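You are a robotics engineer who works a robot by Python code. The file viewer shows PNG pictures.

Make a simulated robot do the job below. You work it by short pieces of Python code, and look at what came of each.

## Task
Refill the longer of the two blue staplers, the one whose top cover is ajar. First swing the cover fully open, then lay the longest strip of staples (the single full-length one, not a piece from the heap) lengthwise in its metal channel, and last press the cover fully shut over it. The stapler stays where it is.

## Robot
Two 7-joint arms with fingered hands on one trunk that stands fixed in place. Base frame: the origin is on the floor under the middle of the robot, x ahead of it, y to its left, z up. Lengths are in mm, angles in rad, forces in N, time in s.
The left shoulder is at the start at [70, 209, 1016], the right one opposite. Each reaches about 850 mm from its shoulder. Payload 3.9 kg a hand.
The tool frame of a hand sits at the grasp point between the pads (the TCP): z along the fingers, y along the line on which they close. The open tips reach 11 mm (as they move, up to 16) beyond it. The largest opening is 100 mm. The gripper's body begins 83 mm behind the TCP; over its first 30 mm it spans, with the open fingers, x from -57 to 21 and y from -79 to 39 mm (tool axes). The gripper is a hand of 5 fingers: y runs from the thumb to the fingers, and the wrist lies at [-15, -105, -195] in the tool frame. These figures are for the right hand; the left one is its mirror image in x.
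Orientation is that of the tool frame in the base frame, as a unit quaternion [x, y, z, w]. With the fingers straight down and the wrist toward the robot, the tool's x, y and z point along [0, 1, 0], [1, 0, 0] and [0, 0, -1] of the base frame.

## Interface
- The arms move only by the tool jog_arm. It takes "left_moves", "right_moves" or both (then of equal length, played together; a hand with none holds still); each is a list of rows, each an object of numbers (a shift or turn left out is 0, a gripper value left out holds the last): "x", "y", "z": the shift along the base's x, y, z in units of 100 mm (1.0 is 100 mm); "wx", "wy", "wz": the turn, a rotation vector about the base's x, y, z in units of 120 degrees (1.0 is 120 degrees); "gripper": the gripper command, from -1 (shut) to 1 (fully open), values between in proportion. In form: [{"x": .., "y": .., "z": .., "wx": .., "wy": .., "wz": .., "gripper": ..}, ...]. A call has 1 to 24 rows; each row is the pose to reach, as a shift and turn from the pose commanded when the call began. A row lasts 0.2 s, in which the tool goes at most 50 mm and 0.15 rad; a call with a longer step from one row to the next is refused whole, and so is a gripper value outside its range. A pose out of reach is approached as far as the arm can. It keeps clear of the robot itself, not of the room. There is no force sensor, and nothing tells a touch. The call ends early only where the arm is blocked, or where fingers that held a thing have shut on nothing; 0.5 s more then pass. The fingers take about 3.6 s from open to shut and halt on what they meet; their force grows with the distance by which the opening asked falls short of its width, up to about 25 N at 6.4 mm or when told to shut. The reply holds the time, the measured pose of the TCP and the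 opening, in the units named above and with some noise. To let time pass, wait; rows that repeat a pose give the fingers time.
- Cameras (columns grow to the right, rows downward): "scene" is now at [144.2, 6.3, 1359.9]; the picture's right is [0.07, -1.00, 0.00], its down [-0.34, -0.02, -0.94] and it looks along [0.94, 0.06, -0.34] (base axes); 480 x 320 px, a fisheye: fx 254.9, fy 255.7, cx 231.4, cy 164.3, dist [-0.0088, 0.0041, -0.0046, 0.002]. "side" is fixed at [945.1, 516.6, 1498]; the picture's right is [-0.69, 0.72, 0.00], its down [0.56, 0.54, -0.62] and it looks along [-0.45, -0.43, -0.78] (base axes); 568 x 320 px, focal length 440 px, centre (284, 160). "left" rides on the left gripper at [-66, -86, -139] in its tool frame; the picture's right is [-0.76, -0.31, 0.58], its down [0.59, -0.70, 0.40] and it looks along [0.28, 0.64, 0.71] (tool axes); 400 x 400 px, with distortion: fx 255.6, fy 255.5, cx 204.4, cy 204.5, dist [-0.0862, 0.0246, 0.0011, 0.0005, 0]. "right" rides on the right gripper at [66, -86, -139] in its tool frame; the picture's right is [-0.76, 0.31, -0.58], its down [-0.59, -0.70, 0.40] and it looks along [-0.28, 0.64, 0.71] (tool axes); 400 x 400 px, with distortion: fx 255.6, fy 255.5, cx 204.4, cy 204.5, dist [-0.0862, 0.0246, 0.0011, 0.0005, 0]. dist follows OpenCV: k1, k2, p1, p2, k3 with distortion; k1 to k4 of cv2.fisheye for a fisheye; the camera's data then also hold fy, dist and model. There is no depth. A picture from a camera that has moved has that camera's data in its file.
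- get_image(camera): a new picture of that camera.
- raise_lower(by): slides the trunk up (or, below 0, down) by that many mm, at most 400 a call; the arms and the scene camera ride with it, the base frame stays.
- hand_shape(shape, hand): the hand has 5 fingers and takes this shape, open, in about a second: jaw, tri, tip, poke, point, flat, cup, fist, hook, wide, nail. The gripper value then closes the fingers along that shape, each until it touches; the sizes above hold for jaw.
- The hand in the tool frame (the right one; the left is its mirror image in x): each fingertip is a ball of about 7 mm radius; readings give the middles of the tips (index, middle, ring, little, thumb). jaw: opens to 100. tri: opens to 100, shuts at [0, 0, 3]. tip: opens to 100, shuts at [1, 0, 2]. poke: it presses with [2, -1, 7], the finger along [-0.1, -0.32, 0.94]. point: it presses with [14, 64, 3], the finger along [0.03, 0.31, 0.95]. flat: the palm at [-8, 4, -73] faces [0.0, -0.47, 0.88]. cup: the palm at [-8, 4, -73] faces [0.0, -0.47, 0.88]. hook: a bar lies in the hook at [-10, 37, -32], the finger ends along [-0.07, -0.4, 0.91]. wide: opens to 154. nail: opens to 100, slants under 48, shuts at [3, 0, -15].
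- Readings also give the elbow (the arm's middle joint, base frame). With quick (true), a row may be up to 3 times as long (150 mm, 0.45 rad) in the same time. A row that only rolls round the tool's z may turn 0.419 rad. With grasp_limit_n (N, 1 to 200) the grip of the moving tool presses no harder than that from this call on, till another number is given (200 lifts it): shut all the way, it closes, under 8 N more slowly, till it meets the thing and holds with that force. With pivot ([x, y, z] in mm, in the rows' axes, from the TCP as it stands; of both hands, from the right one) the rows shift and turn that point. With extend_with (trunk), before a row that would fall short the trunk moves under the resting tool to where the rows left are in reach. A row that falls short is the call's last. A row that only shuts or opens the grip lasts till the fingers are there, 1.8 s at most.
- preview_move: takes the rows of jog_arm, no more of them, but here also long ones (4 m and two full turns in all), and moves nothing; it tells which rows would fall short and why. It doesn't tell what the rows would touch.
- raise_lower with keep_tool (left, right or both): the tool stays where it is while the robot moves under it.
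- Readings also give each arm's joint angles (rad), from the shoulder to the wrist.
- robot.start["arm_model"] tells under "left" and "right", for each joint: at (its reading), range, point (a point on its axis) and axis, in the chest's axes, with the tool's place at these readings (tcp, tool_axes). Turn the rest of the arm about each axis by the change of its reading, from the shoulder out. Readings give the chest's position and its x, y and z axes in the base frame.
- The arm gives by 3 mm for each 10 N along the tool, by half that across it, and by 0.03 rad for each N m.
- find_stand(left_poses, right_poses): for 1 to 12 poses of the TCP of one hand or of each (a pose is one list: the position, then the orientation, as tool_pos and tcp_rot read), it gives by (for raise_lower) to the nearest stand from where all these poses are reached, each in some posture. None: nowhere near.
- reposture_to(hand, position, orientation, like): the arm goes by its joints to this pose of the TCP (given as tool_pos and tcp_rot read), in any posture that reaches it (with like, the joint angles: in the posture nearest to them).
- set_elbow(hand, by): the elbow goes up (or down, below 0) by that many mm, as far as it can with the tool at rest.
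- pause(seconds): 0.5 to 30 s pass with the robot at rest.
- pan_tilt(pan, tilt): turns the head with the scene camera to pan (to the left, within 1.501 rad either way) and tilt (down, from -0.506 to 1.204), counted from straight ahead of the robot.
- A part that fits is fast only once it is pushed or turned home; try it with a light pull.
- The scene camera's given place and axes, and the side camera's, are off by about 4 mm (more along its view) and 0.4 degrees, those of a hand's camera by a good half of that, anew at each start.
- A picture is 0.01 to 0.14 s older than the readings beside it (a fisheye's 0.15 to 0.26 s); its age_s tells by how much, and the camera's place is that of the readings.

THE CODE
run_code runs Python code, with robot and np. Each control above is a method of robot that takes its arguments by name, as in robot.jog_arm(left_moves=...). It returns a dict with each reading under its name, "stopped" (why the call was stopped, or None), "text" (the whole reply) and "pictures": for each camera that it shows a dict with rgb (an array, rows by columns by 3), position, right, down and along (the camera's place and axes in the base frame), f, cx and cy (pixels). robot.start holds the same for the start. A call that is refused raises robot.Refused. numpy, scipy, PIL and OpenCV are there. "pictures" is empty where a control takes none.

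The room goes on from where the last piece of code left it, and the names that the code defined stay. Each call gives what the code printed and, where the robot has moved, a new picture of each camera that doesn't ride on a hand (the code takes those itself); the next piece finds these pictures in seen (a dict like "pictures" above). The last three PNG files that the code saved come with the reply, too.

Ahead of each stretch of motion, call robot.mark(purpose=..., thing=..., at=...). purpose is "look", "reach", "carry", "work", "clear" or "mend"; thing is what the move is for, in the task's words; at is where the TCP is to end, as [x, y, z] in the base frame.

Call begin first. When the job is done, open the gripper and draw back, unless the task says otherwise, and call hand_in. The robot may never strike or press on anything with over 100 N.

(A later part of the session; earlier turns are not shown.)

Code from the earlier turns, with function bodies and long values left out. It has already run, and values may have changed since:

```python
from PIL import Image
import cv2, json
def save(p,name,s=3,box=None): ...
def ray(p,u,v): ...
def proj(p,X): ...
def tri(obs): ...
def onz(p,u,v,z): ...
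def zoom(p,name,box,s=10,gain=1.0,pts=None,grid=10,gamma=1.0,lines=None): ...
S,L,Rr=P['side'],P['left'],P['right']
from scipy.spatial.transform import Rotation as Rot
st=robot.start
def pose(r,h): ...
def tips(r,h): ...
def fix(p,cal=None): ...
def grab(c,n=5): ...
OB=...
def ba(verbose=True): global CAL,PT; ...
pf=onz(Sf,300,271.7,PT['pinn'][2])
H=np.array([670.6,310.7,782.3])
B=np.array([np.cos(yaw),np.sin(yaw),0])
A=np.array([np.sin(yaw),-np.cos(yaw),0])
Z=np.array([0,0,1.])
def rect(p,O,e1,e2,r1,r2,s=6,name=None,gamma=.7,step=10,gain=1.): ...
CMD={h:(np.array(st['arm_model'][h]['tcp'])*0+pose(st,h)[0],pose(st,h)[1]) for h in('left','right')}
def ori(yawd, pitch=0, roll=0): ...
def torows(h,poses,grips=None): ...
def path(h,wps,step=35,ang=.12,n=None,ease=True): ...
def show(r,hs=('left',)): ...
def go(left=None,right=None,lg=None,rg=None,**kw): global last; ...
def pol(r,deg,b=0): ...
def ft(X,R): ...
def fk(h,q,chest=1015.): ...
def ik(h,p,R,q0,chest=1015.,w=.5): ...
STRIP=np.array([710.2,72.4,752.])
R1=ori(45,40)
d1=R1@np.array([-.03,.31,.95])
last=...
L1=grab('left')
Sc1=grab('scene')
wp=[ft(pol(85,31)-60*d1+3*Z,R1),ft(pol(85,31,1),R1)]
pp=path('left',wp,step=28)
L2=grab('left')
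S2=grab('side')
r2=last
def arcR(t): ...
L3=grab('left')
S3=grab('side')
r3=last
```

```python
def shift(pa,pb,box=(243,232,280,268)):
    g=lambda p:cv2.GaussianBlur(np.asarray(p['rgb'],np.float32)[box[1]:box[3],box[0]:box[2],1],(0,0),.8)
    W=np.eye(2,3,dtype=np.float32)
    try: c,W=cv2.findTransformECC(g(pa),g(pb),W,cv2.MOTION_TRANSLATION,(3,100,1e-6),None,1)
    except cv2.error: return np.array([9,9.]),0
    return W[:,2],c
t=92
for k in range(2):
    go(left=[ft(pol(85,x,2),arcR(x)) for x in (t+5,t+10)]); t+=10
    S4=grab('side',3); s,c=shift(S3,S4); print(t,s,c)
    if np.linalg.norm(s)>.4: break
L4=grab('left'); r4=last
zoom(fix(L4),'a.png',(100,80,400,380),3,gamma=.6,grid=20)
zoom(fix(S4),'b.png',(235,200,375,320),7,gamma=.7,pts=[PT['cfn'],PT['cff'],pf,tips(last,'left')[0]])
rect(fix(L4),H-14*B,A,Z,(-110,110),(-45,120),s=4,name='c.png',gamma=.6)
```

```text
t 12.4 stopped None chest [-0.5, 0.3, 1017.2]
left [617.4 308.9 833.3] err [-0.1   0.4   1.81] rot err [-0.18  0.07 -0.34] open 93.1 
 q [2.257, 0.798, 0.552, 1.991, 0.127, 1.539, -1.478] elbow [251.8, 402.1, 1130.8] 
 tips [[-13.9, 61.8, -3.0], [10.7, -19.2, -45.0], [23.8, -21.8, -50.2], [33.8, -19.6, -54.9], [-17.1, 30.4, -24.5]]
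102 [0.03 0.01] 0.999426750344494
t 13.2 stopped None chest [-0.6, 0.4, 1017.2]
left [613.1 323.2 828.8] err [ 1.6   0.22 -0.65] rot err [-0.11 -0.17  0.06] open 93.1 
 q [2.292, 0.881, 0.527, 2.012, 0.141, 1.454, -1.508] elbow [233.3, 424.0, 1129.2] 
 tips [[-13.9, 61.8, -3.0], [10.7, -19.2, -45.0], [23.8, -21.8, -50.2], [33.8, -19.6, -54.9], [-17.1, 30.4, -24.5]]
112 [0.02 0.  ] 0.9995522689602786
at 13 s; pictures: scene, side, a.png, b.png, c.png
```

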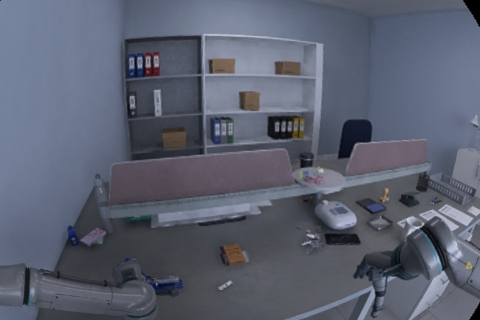

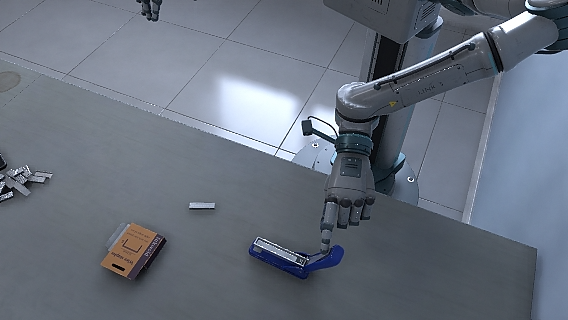

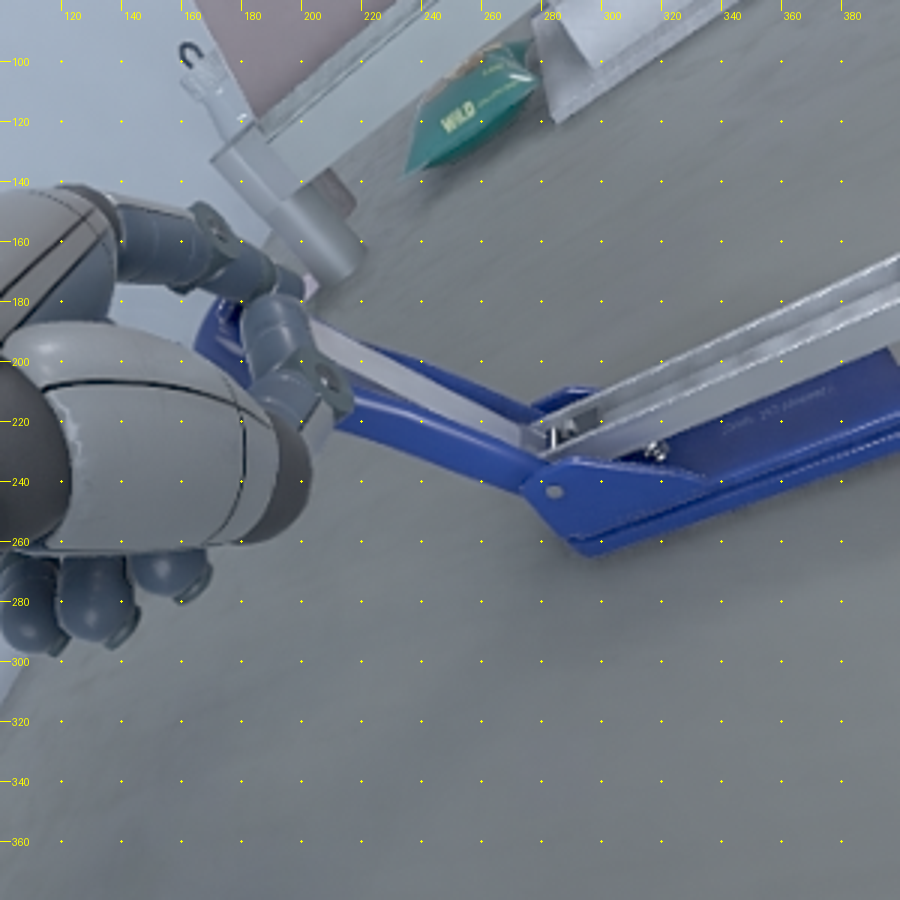

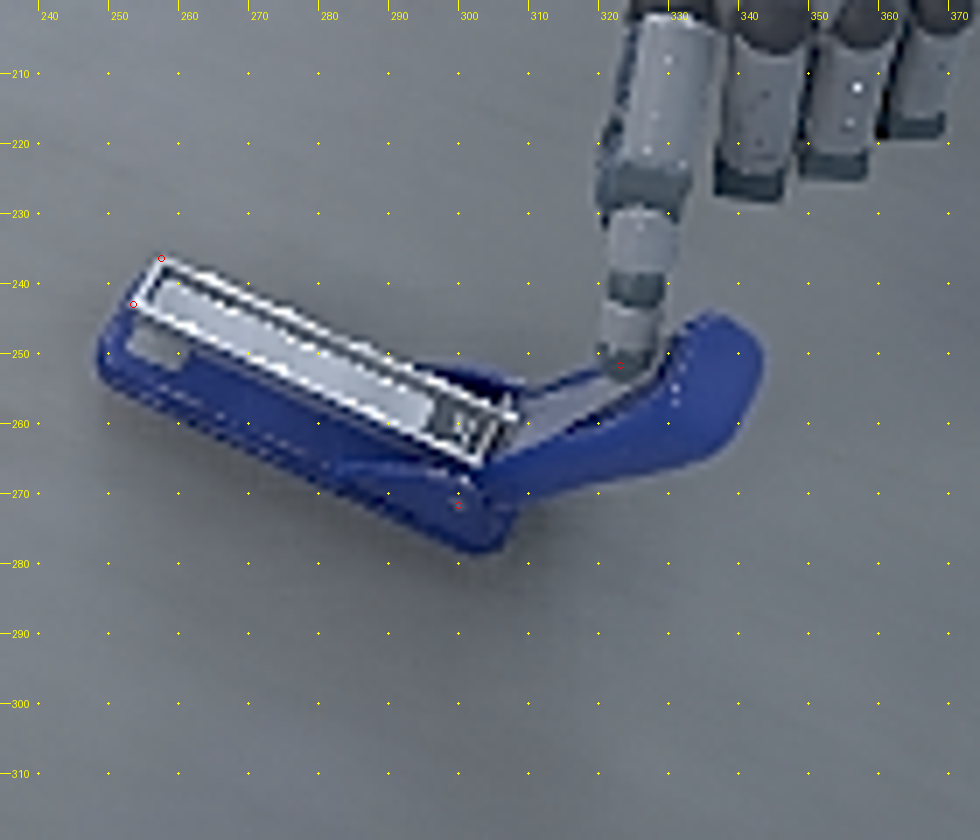

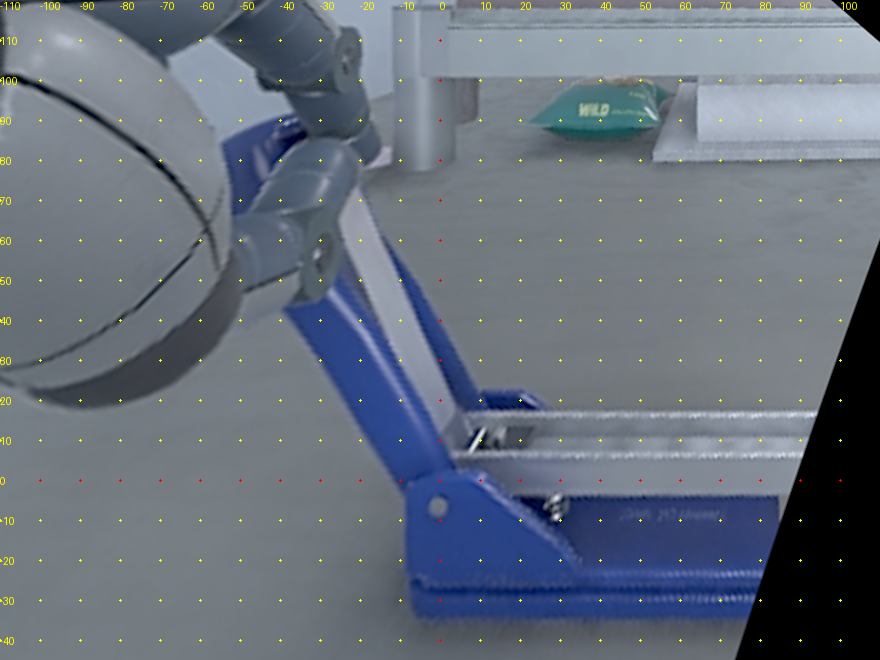

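```python
LS=[]
for k in range(4):
    go(left=[ft(pol(85,x,2),arcR(x)) for x in (t+4,t+8)]); t+=8
    S5=grab('side',3); s,c=shift(S3,S5); print(t,s,c); LS.append((S5,grab('left',3),last))
    if np.linalg.norm(s)>.4: break
L5=LS[-1][1]
zoom(fix(S5),'b.png',(235,200,375,320),7,gamma=.7,pts=[PT['cfn'],PT['cff'],pf,tips(last,'left')[0]])
rect(fix(L5),H-14*B,A,Z,(-120,100),(-45,120),s=4,name='c.png',gamma=.6)
```

```text
t 13.8 stopped None chest [-0.5, 0.3, 1017.2]
left [606.6 333.7 826.8] err [-0.36 -0.33  0.68] rot err [ 0.09 -0.2  -0.29] open 93.1 
 q [2.325, 0.948, 0.504, 2.023, 0.164, 1.379, -1.55] elbow [218.3, 435.6, 1120.7] 
 tips [[-13.9, 61.8, -3.0], [10.7, -19.2, -45.0], [23.8, -21.8, -50.2], [33.8, -19.6, -54.9], [-17.1, 30.4, -24.5]]
120 [0.   0.03] 0.9988707288644091
t 14.7 stopped None chest [-0.4, 0.1, 1017.2]
left [603.3 342.1 821.3] err [ 0.49 -2.04 -0.1 ] rot err [-0.07  0.04  0.21] open 93.1 
 q [2.344, 0.998, 0.489, 2.019, 0.197, 1.318, -1.585] elbow [207.7, 442.2, 1113.7] 
 tips [[-13.9, 61.8, -3.0], [10.7, -19.2, -45.0], [23.8, -21.8, -50.2], [33.8, -19.6, -54.9], [-17.1, 30.4, -24.5]]
128 [0.03 0.01] 0.9988048541893262
t 15.6 stopped None chest [-0.5, 0.2, 1017.2]
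left [599.2 350.5 814.7] err [ 0.17 -2.86 -0.71] rot err [-0.35 -0.05 -0.16] open 93.1 
 q [2.367, 1.059, 0.468, 2.019, 0.229, 1.244, -1.627] elbow [196.4, 454.5, 1108.4] 
 tips [[-13.9, 61.8, -3.0], [10.7, -19.2, -45.0], [23.8, -21.8, -50.2], [33.8, -19.6, -54.9], [-17.1, 30.4, -24.5]]
136 [0.02 0.03] 0.9988286981072965
t 16.4 stopped None chest [-0.4, -0.1, 1016.2]
left [595.7 360.3 808.6] err [ 0.04 -1.21  0.29] rot err [-0.19  0.02 -0.18] open 93.1 
 q [2.377, 1.115, 0.464, 2.011, 0.264, 1.19, -1.688] elbow [186.5, 459.7, 1096.8] 
 tips [[-13.9, 61.8, -3.0], [10.7, -19.2, -45.0], [23.8, -21.8, -50.2], [33.8, -19.6, -54.9], [-17.1, 30.4, -24.5]]
144 [0.05 0.  ] 0.9987975770192982
at 16 s; pictures: scene, side, b.png, c.png
```

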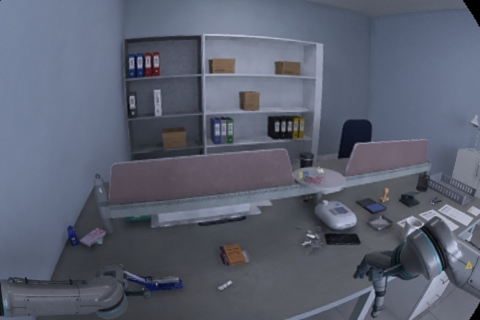

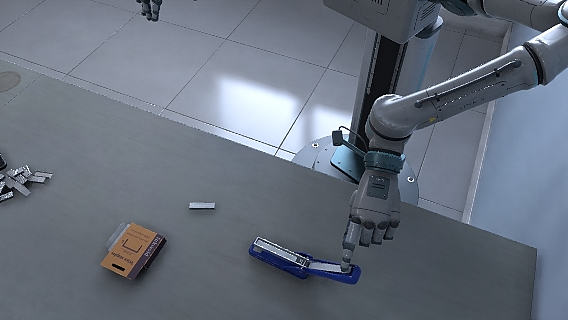

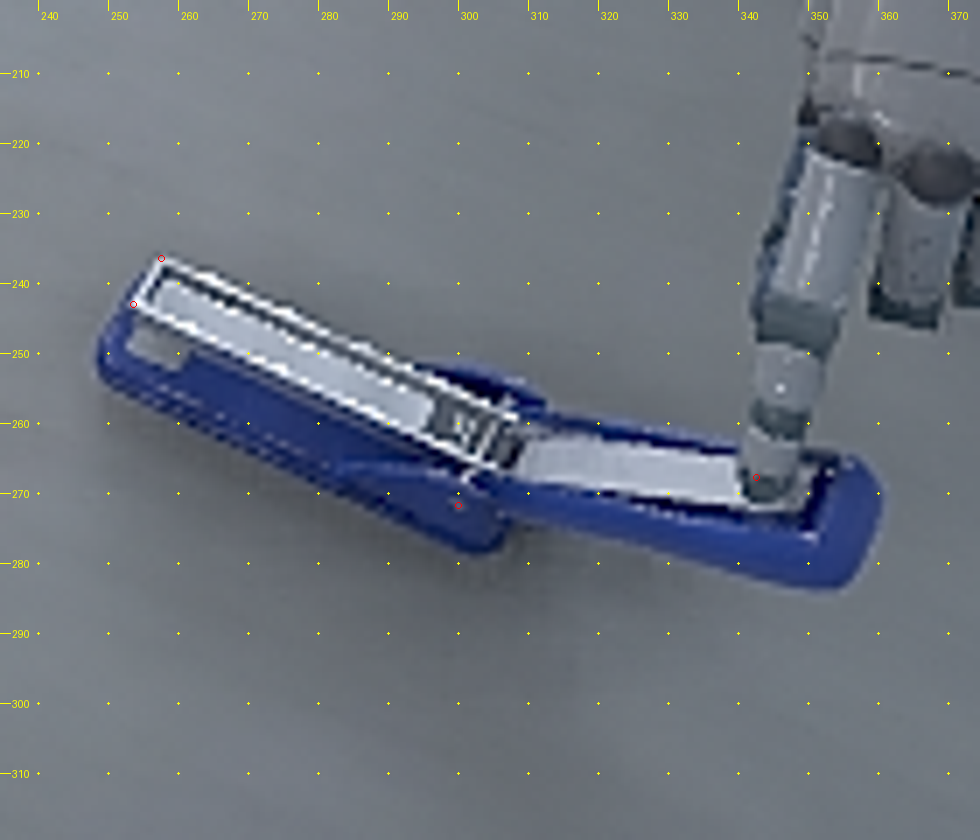

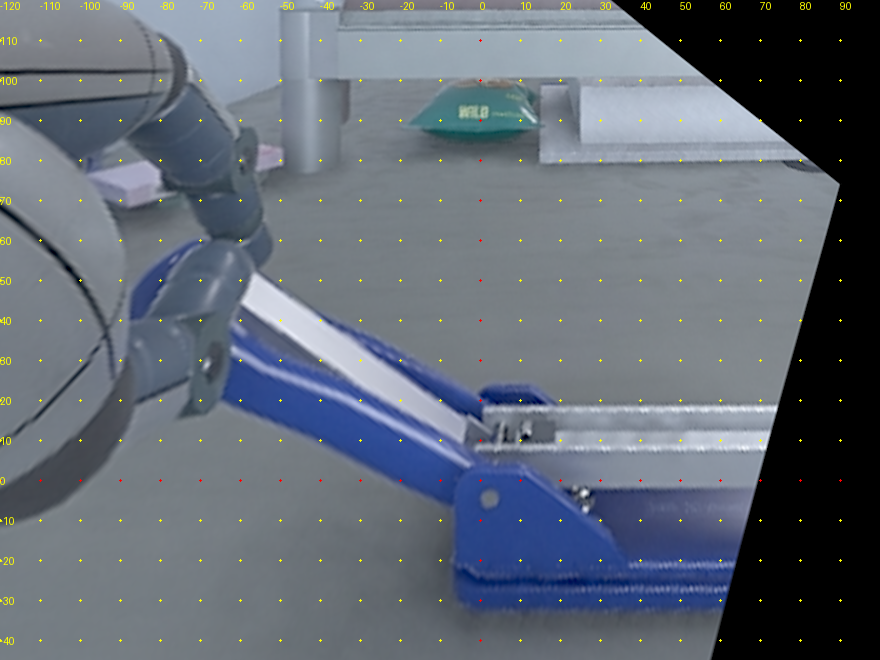

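```python
for k in range(4):
    go(left=[ft(pol(85,x,2),arcR(x)) for x in (t+3.5,t+7)]); t+=7
    S5=grab('side',3); s,c=shift(S3,S5); print(t,s,c); LS.append((S5,grab('left',3),last))
    if np.linalg.norm(s)>.25: break
L5=LS[-1][1]
zoom(fix(S5),'b.png',(235,200,375,320),7,gamma=.7,pts=[PT['cfn'],PT['cff'],pf,tips(last,'left')[0]])
rect(fix(L5),H-14*B,A,Z,(-120,100),(-45,120),s=4,name='c.png',gamma=.6)
```

```text
t 17.3 stopped None chest [-0.3, -0.3, 1016.3]
left [593.4 368.7 801.8] err [0.31 1.03 0.49] rot err [ 0.18 -0.16  0.21] open 93.1 
 q [2.382, 1.14, 0.452, 1.997, 0.295, 1.147, -1.721] elbow [179.9, 462.5, 1092.9] 
 tips [[-13.9, 61.8, -3.0], [10.7, -19.2, -45.0], [23.8, -21.8, -50.2], [33.8, -19.6, -54.9], [-17.1, 30.4, -24.5]]
151 [ 0.02 -0.01] 0.9993156691698512
t 18.7 stopped None chest [-0.4, -0.2, 1016.2]
left [590.9 370.2 794.9] err [-0.01 -2.62  1.19] rot err [-0.1  -0.15 -0.09] open 93.1 
 q [2.384, 1.161, 0.445, 1.979, 0.346, 1.091, -1.761] elbow [175.1, 469.3, 1089.5] 
 tips [[-13.9, 61.8, -3.0], [10.7, -19.2, -45.0], [23.8, -21.8, -50.2], [33.8, -19.6, -54.9], [-17.1, 30.4, -24.5]]
158 [ 0.01 -0.02] 0.9992585228503994
t 19.5 stopped None chest [-0.4, -0.2, 1016.3]
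left [588.1 378.8 784.3] err [-1.03  1.89 -1.36] rot err [ 0.1  -0.15  0.14] open 93.1 
 q [2.382, 1.176, 0.433, 1.96, 0.382, 1.044, -1.792] elbow [171.9, 469.6, 1084.9] 
 tips [[-13.9, 61.8, -3.0], [10.7, -19.2, -45.0], [23.8, -21.8, -50.2], [33.8, -19.6, -54.9], [-17.1, 30.4, -24.5]]
165 [ 0.02 -0.02] 0.9992858475011391
t 20.3 stopped None chest [-0.4, -0.2, 1016.3]
left [587.2 380.1 775.8] err [-1.    0.8  -0.47] rot err [-0.   -0.06 -0.08] open 93.1 
 q [2.367, 1.183, 0.428, 1.946, 0.391, 1.009, -1.794] elbow [170.9, 472.0, 1082.9] 
 tips [[-13.9, 61.8, -3.0], [10.7, -19.2, -45.0], [23.8, -21.8, -50.2], [33.8, -19.6, -54.9], [-17.1, 30.4, -24.5]]
172 [ 0.04 -0.01] 0.999249579484689
at 20 s; pictures: scene, side, b.png, c.png
```

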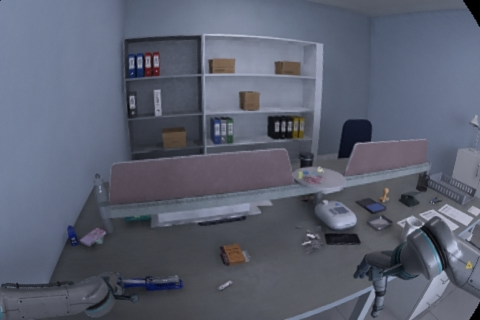

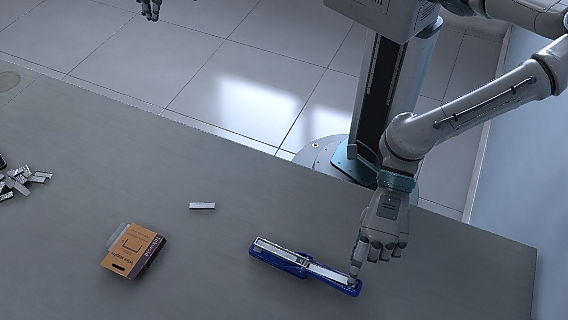

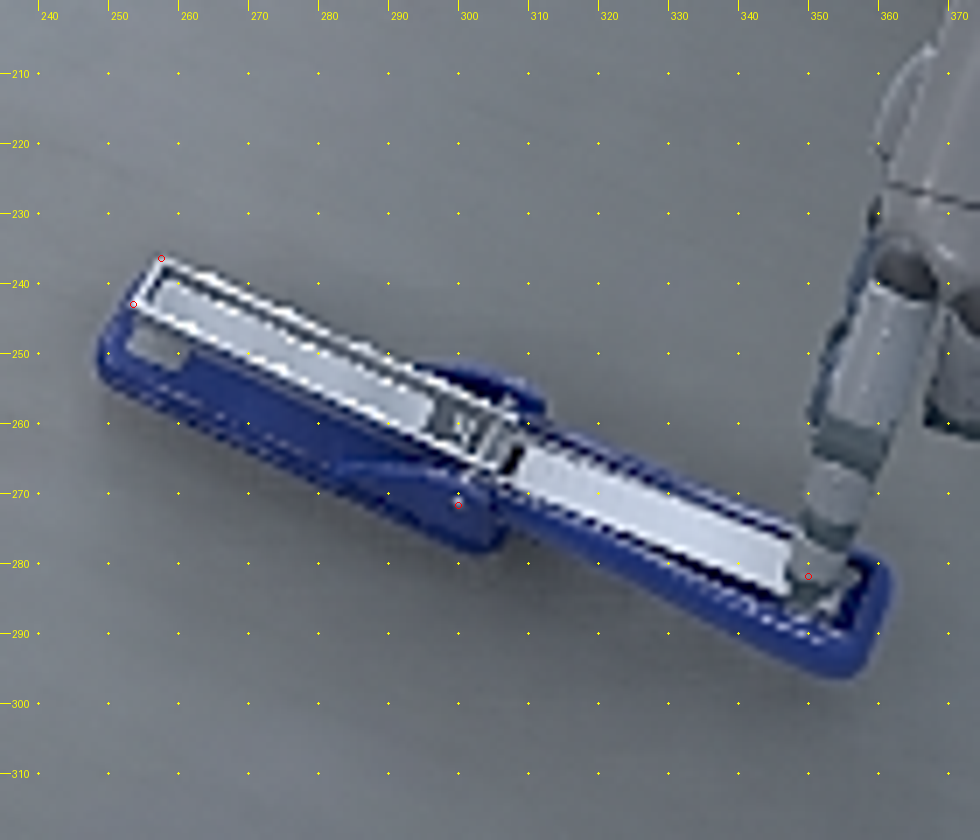

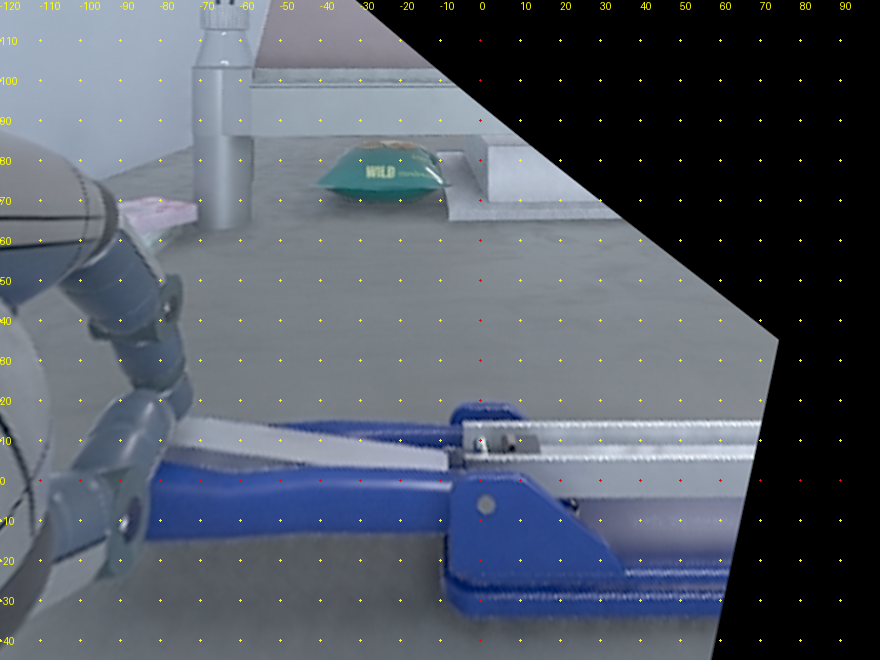

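```python
def blue(p):
    a=np.asarray(p['rgb'],float); return (a[...,2]-(a[...,0]+a[...,1])/2)/(a.sum(-1)+10)
def covlow(p,u=340):
    b=blue(p)[262:305,u-6:u+3].mean(1); i=np.where(b>.2)[0][-1]; return 262+i+(b[i]-.2)/(b[i]-b[i+1])
print([round(covlow(x[0]),2) for x in LS[2:]], [tips(x[2],'left')[0][2].round(1) for x in LS[2:]])
for k in range(3):
    t+=3.5; go(left=[ft(pol(85,t,2),arcR(t))])
    S5=grab('side',3); s,c=shift(S3,S5); print(t,s,c,covlow(S5),tips(last,'left')[0]); LS.append((S5,grab('left',3),last))
    if np.linalg.norm(s)>.2 or covlow(S5)-covlow(LS[-2][0])<.4: break
L5=LS[-1][1]
zoom(fix(S5),'b.png',(235,200,375,320),7,gamma=.7,pts=[PT['cfn'],PT['cff'],pf,tips(last,'left')[0]])
rect(fix(L5),H-14*B,A,Z,(-120,100),(-45,60),s=5,name='c.png',gamma=.6)
```

```text
[np.float64(277.82), np.float64(280.91), np.float64(287.58), np.float64(289.93), np.float64(289.93), np.float64(289.92)] [np.float64(840.6), np.float64(832.5), np.float64(824.2), np.float64(815.5), np.float64(803.1), np.float64(793.7)]
t 20.9 stopped None chest [-0.4, -0.2, 1016.3]
left [588.1 380.6 771.1] err [ 0.07  0.76 -0.01] rot err [-0.   -0.06 -0.08] open 93.1 
 q [2.349, 1.18, 0.431, 1.943, 0.377, 1.004, -1.773] elbow [172.7, 470.7, 1080.4] 
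 tips [[-14.1, 62.7, -4.3], [10.7, -19.2, -45.0], [23.8, -21.8, -50.2], [33.8, -19.6, -54.9], [-17.1, 30.4, -24.5]]
175.5 [ 0.54 -0.8 ] 0.9801146209358187 290.7701640174491 [648.25 393.01 790.5 ]
at 21 s; pictures: scene, side, b.png, c.png
```

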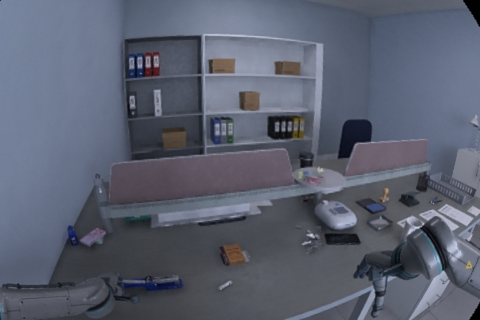

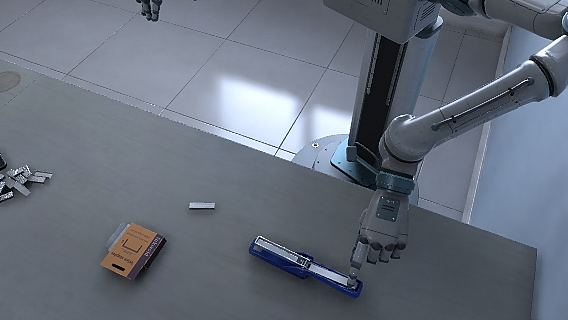

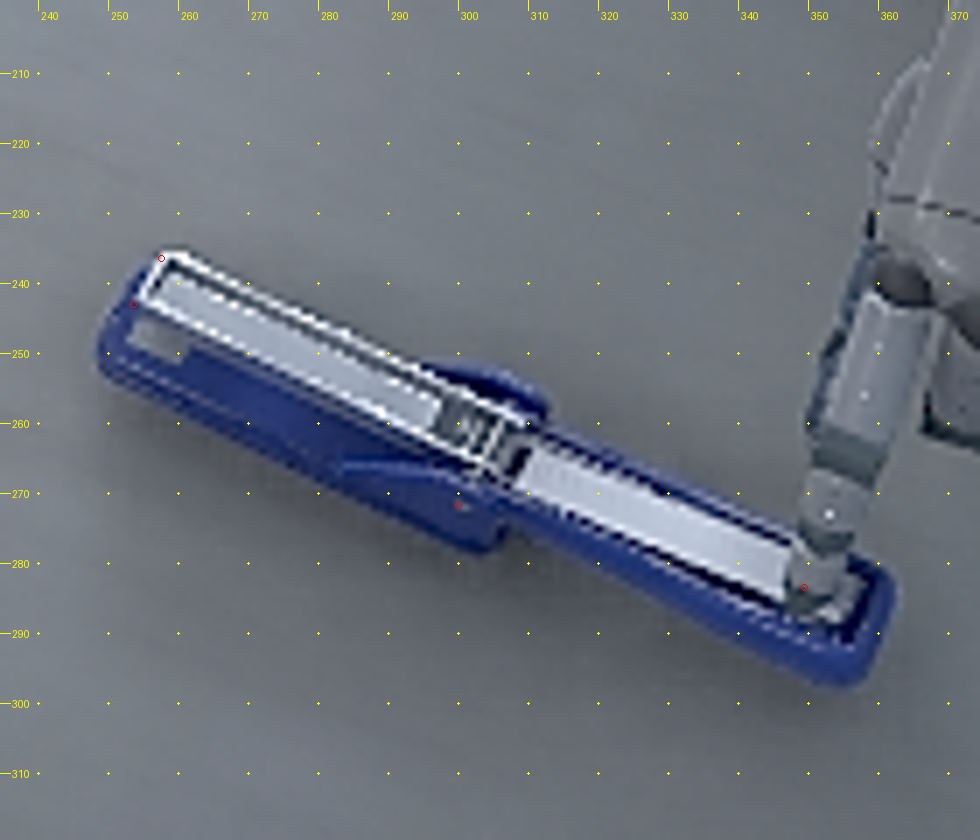

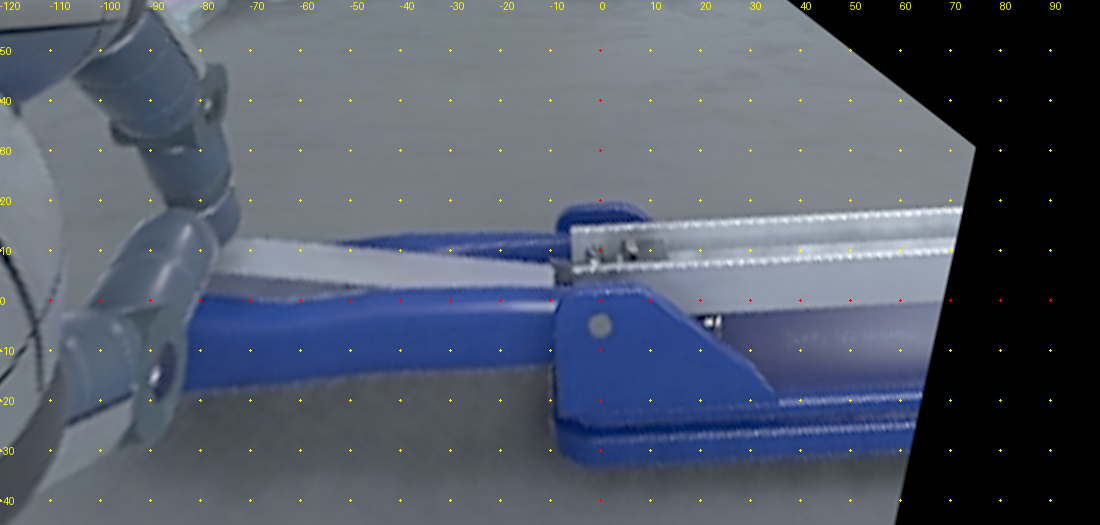

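```python
over=(H+55*A+np.array([0,0,62.]),ori(20))
robot.mark(purpose='clear',thing='top cover of the longer blue stapler',at=over[0].tolist())
p0,R0=CMD['left']
pp=[(p0+3*Z,R0),(p0+8*Z,R0)]
keep=CMD['left']; CMD['left']=pp[-1]
pp+=path('left',[(p0+40*Z+8*A,R0),over],step=28); CMD['left']=keep
print(robot.preview_move(left_moves=torows('left',pp))['text'])
go(left=pp)
robot.mark(purpose='reach',thing='longest strip of staples',at=STRIP.tolist())
last=robot.hand_shape(shape='nail',hand='left'); show(last)
L6=grab('left',8); S6=grab('side',8); r6=last
print(shift(S3,S6),covlow(S6))
zoom(fix(L6),'a.png',(100,120,400,400),4,gamma=.6,pts=[PT['cfn'],PT['cff'],PT['pinn'],*tips(last,'left')],grid=20)
```

```text
every row is in reach
left fingertips at the last pose, as now bent (base frame): [[751.0, 267.0, 848.0], [665.0, 261.0, 889.0], [658.0, 272.0, 894.0], [656.0, 283.0, 899.0], [721.0, 253.0, 869.0]]
t 23.3 stopped None chest [-0.7, 0.1, 1016.4]
left [686.1 258.7 844.2] err [-0.67  0.57 -0.1 ] rot err [ 0.07  0.09 -0.05] open 93.1 
 q [2.152, 0.649, 0.75, 1.421, 1.218, 1.035, -2.272] elbow [286.1, 365.1, 1128.2] 
 tips [[-14.8, 62.3, -3.6], [10.7, -19.2, -45.0], [23.8, -21.8, -50.2], [33.8, -19.6, -54.9], [-17.1, 30.4, -24.5]]
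t 24.2 stopped None chest [-0.4, -0.2, 1016.4]
left [686.2 258.9 844. ] err [-0.57  0.77 -0.3 ] rot err [ 0.09 -0.07 -0.05] open 99.9 
 q [2.152, 0.651, 0.75, 1.422, 1.216, 1.033, -2.271] elbow [286.1, 365.1, 1128.2] 
 tips [[-1.3, 55.9, -1.2], [7.3, -12.8, -32.8], [24.1, -18.2, -42.6], [33.7, -17.5, -49.4], [-1.1, -55.2, 4.7]]
(array([14.26,  6.47], dtype=float32), 0.7560110592662469) 289.9129296039731
at 24 s; pictures: scene, side, a.png
```

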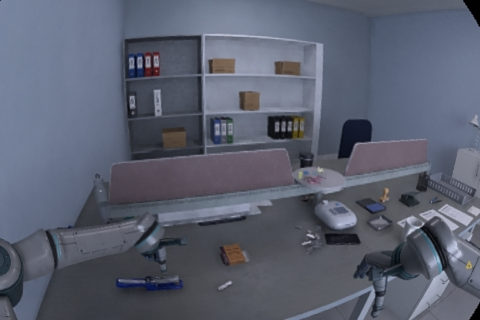

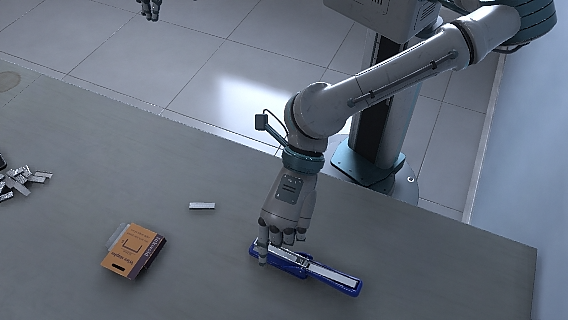

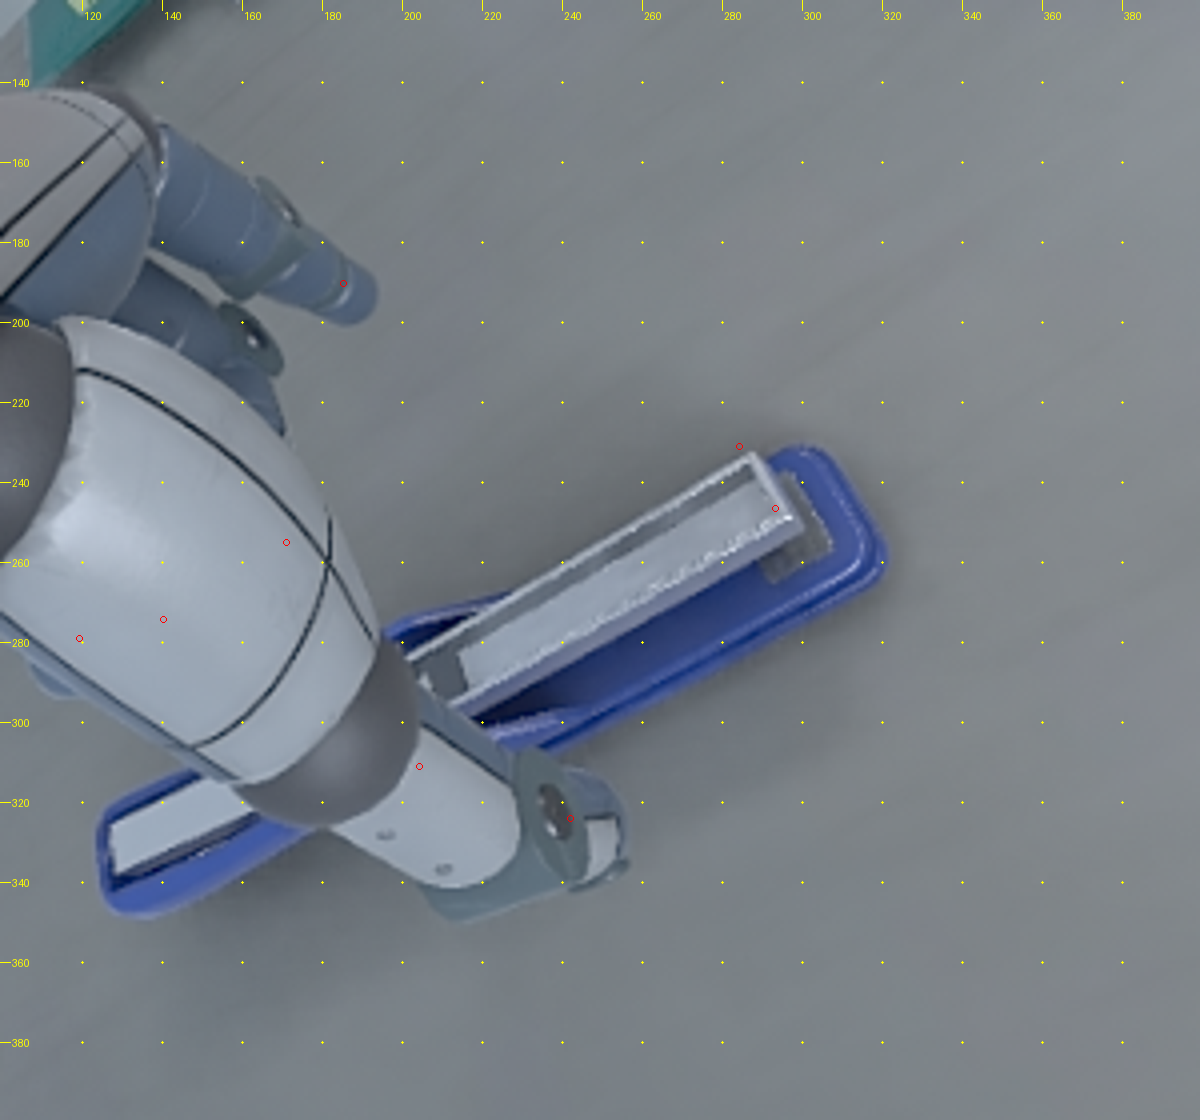

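```python
def camtool(p,r):
    a,R=pose(r,'left'); return R.T@(p['position']-a),R.T@np.array([p['right'],p['down'],p['along']]).T
allp=[(L,st),(L2,r2),(L3,r3),(L4,r4)]+[(x[1],x[2]) for x in LS]+[(L6,r6)]
for p,r in allp:
    c,Rc=camtool(p,r); a,Rk,_,_=fk('left',np.array(r['left_joint angles']),0)
    Ch=np.array(r['chest axes']).T; a=Ch@(a-[.6,-.2,1.5])+r['chest position']
    print(c,Rc[:,2].round(3).tolist(),'read-fk',pose(r,'left')[0]-a,'cam-fk',(Ch@Rk).T@(p['position']-a))
for i in range(3): print(robot.get_image(camera='left')['pictures']['left']['position'])
zoom(L6,'a.png',(240,220,330,290),12,gamma=.8)
rect(fix(L6),H+4*Z,A,B,(0,115),(-25,25),s=10,name='b.png',step=5,gamma=.9,gain=1.3)
```

```text
[ -65.4   -85.39 -139.4 ] [0.283, 0.641, 0.713] read-fk [-0.66  0.31  1.71] cam-fk [ -64.69  -85.75 -141.29]
[ -66.41  -86.26 -139.02] [0.28, 0.641, 0.714] read-fk [ 0.16  0.65 -0.98] cam-fk [ -66.63  -86.39 -137.67]
[ -65.49  -87.29 -140.07] [0.283, 0.642, 0.712] read-fk [ 0.78 -0.15 -0.96] cam-fk [ -66.13  -87.23 -139.06]
[ -65.07  -87.06 -140.16] [0.283, 0.642, 0.712] read-fk [ 1.92  1.08 -1.79] cam-fk [ -65.59  -85.64 -137.6 ]
[ -66.8   -85.82 -138.76] [0.286, 0.64, 0.713] read-fk [ 0.05  0.8  -1.02] cam-fk [ -65.93  -85.97 -137.67]
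[ -66.07  -85.08 -138.57] [0.284, 0.642, 0.712] read-fk [-0.15 -0.52 -1.66] cam-fk [ -66.46  -85.6  -137.52]
[ -66.18  -85.5  -138.77] [0.283, 0.643, 0.712] read-fk [ 0.7  -1.3  -1.35] cam-fk [ -67.57  -85.94 -137.63]
[ -66.28  -84.99 -138.61] [0.283, 0.643, 0.712] read-fk [ 1.03 -0.12 -0.5 ] cam-fk [ -66.9   -84.32 -137.86]
[ -65.74  -86.54 -139.94] [0.282, 0.642, 0.713] read-fk [ 0.92  1.29 -0.42] cam-fk [ -65.13  -85.47 -138.96]
[ -64.36  -84.04 -138.37] [0.285, 0.639, 0.714] read-fk [ 0.23 -1.19  0.23] cam-fk [ -65.23  -84.76 -138.54]
[ -68.3   -85.54 -140.19] [0.283, 0.639, 0.715] read-fk [-0.57  1.57 -1.6 ] cam-fk [ -66.58  -85.82 -138.61]
[ -65.84  -85.02 -138.65] [0.284, 0.641, 0.713] read-fk [-0.48 -0.3  -1.01] cam-fk [ -65.87  -85.59 -137.97]
[ -65.9   -86.76 -139.09] [0.284, 0.643, 0.711] read-fk [ 0.73  0.45 -0.28] cam-fk [ -65.8   -85.99 -138.61]
[ -65.39  -87.93 -139.52] [0.283, 0.642, 0.713] read-fk [ 0.39 -0.07 -0.23] cam-fk [ -65.61  -87.44 -139.37]
[625.7 167.2 983.3]
[625.7 167.2 983.3]
[625.7 167.2 983.3]
at 24 s; pictures: a.png, b.png
```

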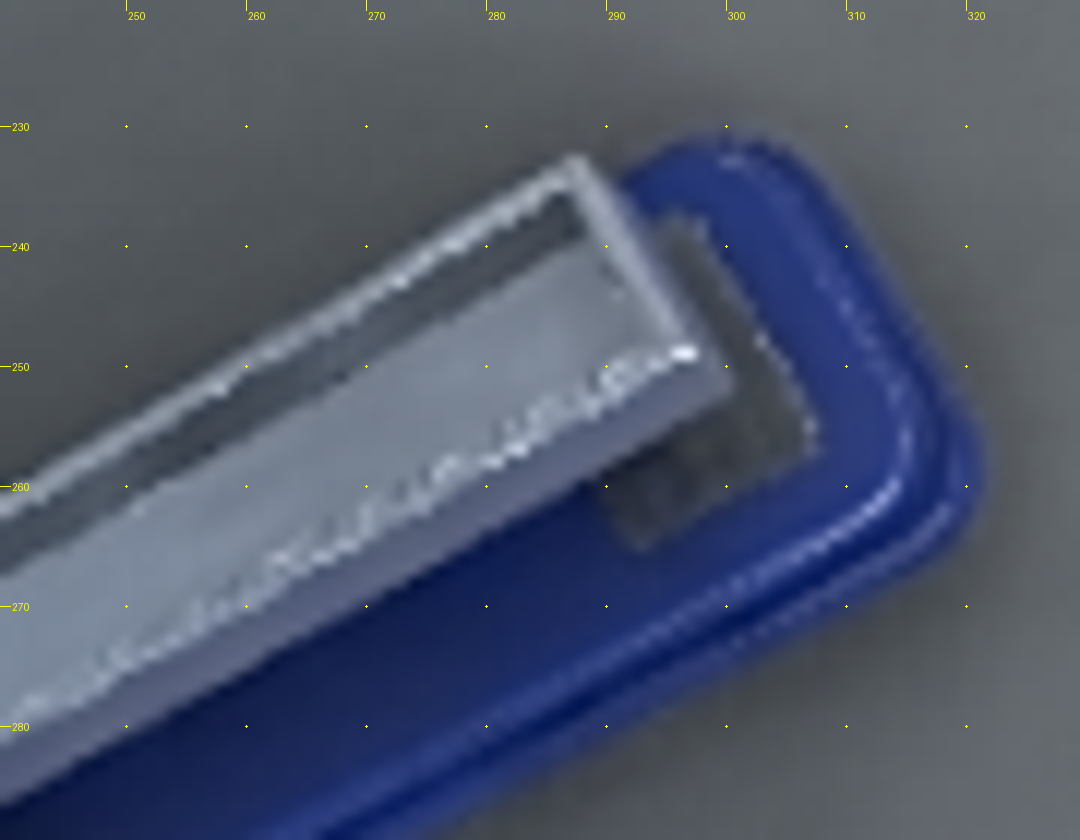

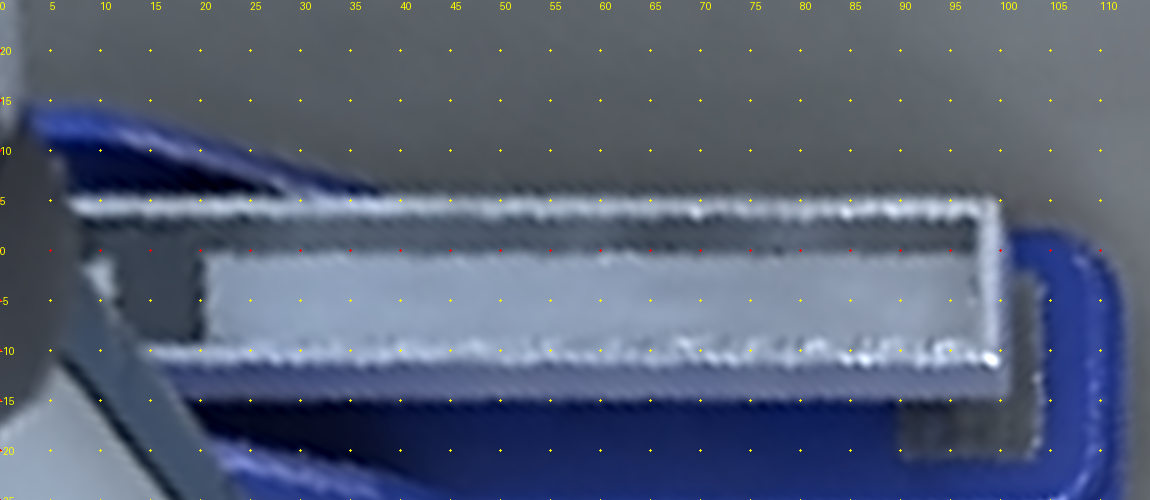

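```python
G=lambda mm:-1+2*mm/100
RS=ori(45)
above=(STRIP+RS@np.array([3,0,0])+30*Z,RS)
pp=path('left',[((over[0]+above[0])/2+20*Z,ori(33)),above],n=12)
pv=robot.preview_move(left_moves=torows('left',pp+[(above[0]-40*Z,RS)]));print(pv['text'])
if pv['text'].startswith('every'):
    go(left=pp,lg=G(23))
    L7=grab('left',8); S7=grab('side',8); r7=last
    zoom(fix(L7),'a.png',(130,180,300,320),7,gamma=.7,pts=[PT['s1'],PT['s2'],*tips(last,'left')])
    zoom(fix(S7),'b.png',(165,155,245,225),12,gamma=.7,pts=[PT['s1'],PT['s2'],*tips(last,'left')])
```

```text
every row is in reach
left fingertips at the last pose, as now bent (base frame): [[748.0, 114.0, 743.0], [694.0, 72.0, 775.0], [678.0, 79.0, 784.0], [672.0, 87.0, 791.0], [670.0, 35.0, 738.0]]
t 27.1 stopped None chest [-0.4, -0.2, 1016.4]
left [707.5  75.1 782.3] err [-0.58  0.58  0.3 ] rot err [-0.06  0.15  0.08] open 23.1 
 q [1.861, -0.009, 0.784, 0.895, 1.241, 1.419, -1.869] elbow [354.5, 188.2, 1076.2] 
 tips [[-3.6, 18.7, -13.6], [8.3, -12.2, -31.7], [22.6, -17.3, -40.4], [34.5, -16.2, -48.0], [-3.1, -18.9, -15.6]]
at 27 s; pictures: scene, side, a.png, b.png
```

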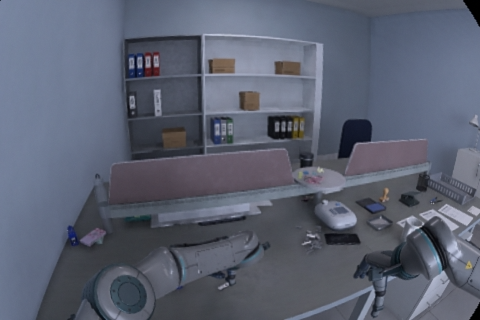

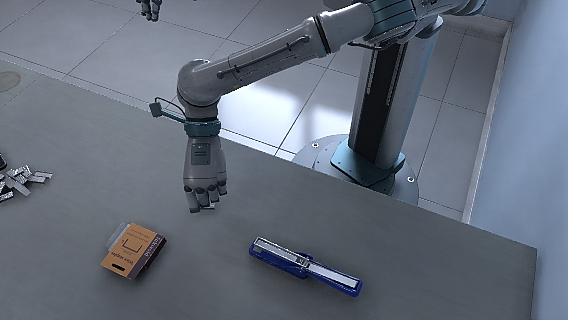

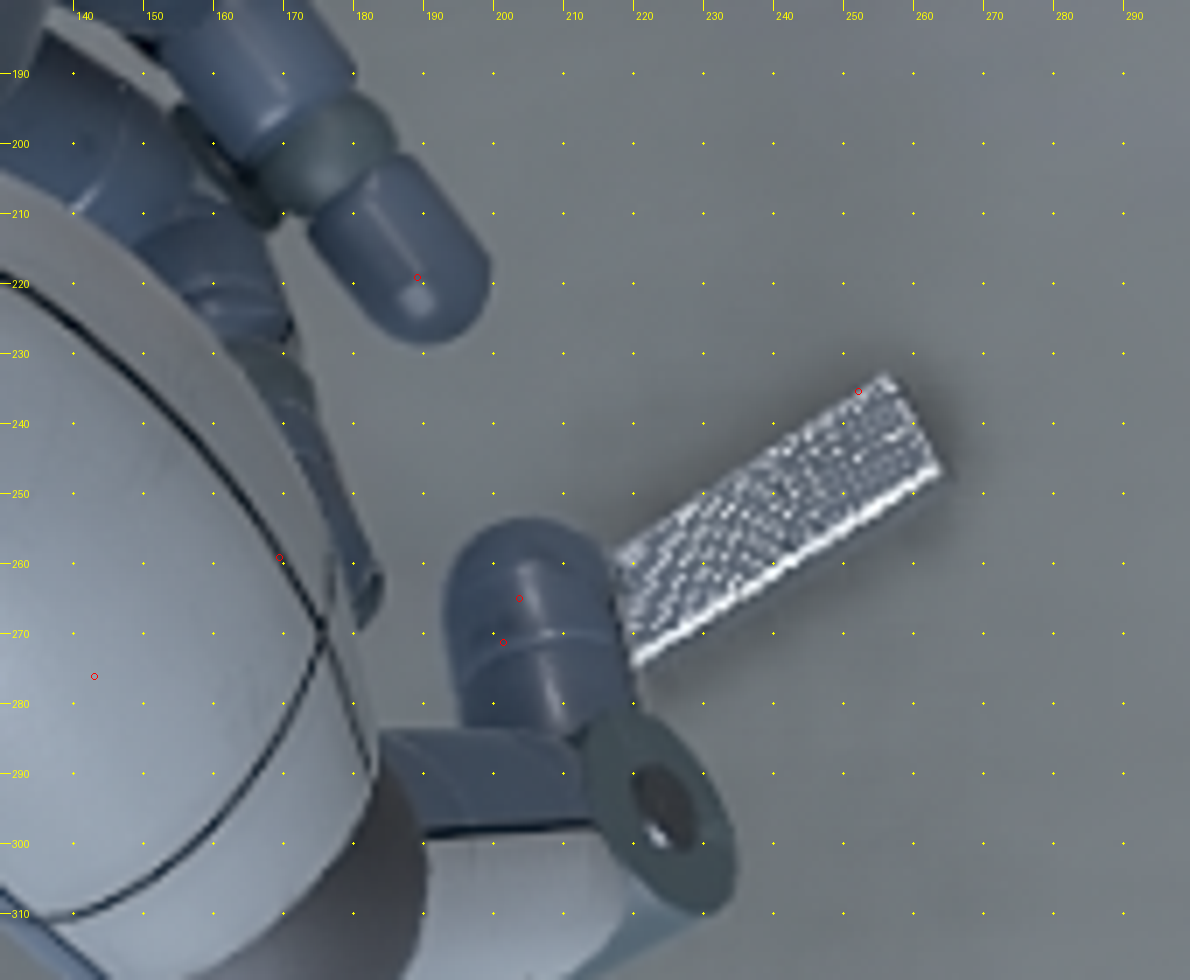

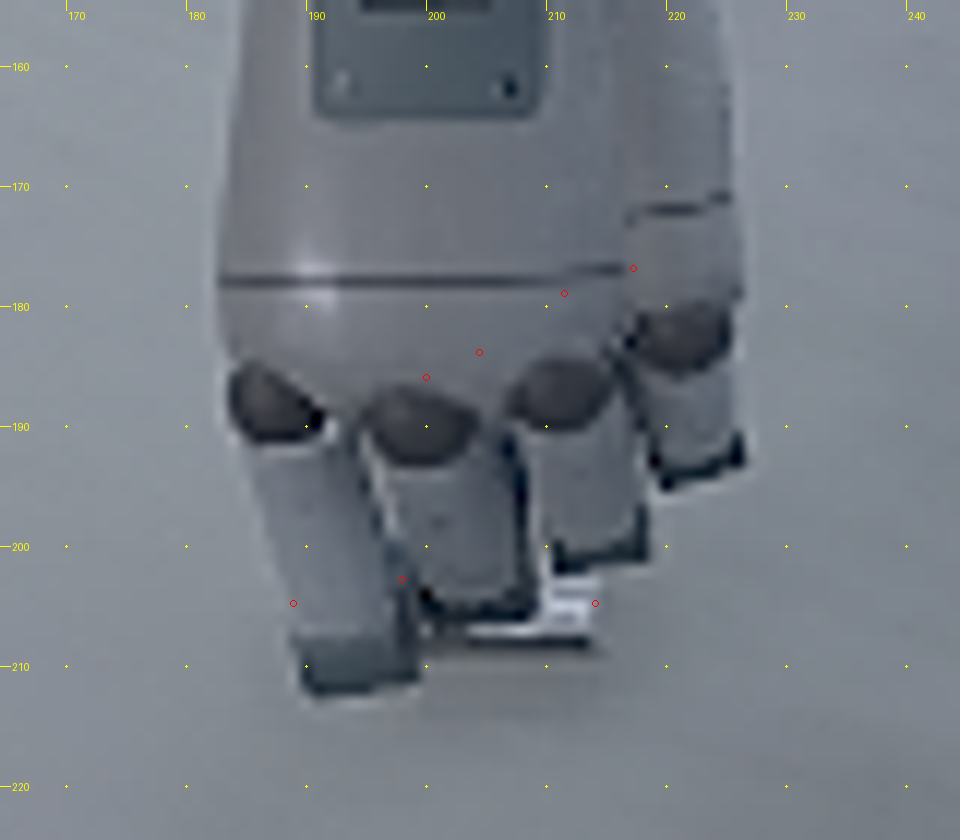

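```python
allp.append((L7,r7))
CN=np.mean([camtool(p,r)[0] for p,r in allp],0); RN=Rot.from_matrix([camtool(p,r)[1] for p,r in allp]).mean().as_matrix(); print(CN,RN)
def fuse(p,r):
    # mean of the picture's own pose and the one from the tool reading
    if p.get('fused'): return
    a,R=pose(r,'left'); p['position']=(p['position']+a+R@CN)/2
    Rm=Rot.from_matrix([R@RN,np.array([p['right'],p['down'],p['along']]).T]).mean().as_matrix(); p['right'],p['down'],p['along']=Rm.T; p['fused']=True
for p,r in allp: fuse(p,r)
def sheet(items,name,hw=12,s=12,cols=4,gamma=.7):
    ims=[]
    for p,u,v in items:
        u,v=int(round(u)),int(round(v)); ims.append(zoom(p,'/tmp/x.jpg',(u-hw,v-hw,u+hw,v+hw),s,gamma=gamma,grid=5))
    w=2*hw*s; im=Image.new('RGB',(cols*(w+4),((len(ims)-1)//cols+1)*(w+4)))
    for i,x in enumerate(ims): im.paste(x,((i%cols)*(w+4),(i//cols)*(w+4)))
    im.save(name)
def pin(p):
    u,v=proj(fix(p),PT['pinn'])[0]+[3,2.5]; b=blue(p)
    for it in range(5):
        yy,xx=np.mgrid[:400,:400]; m=((xx-u)**2+(yy-v)**2<25); bg=np.percentile(b[m],75); w=np.clip(bg-b-.04,0,None)*m
        u,v=(w*xx).sum()/w.sum(),(w*yy).sum()/w.sum()
    return u,v
pins=[(p,*pin(p)) for p in [L3,L4]+[x[1] for x in LS[:-1]]]
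print([(round(u,1),round(v,1)) for _,u,v in pins])
sheet([(L2,248,203),(L3,375,199),(L6,292,241),(L7,260,240),pins[0],pins[1],pins[5],pins[-1],(L7,190,219),(L7,205,265),(L6,186,192),(S3,308,241)],'a.png')
```

```text
[ -66.01  -85.96 -139.23] [[-0.76  0.59  0.28]
 [-0.31 -0.7   0.64]
 [ 0.58  0.4   0.71]]
[(np.float64(259.4), np.float64(263.8)), (np.float64(284.4), np.float64(243.5)), (np.float64(292.7), np.float64(232.1)), (np.float64(299.3), np.float64(219.3)), (np.float64(303.8), np.float64(205.3)), (np.float64(308.5), np.float64(190.8)), (np.float64(312.4), np.float64(178.2)), (np.float64(309.6), np.float64(165.8)), (np.float64(308.7), np.float64(150.4)), (np.float64(305.9), np.float64(137.6))]
at 27 s; pictures: a.png
```

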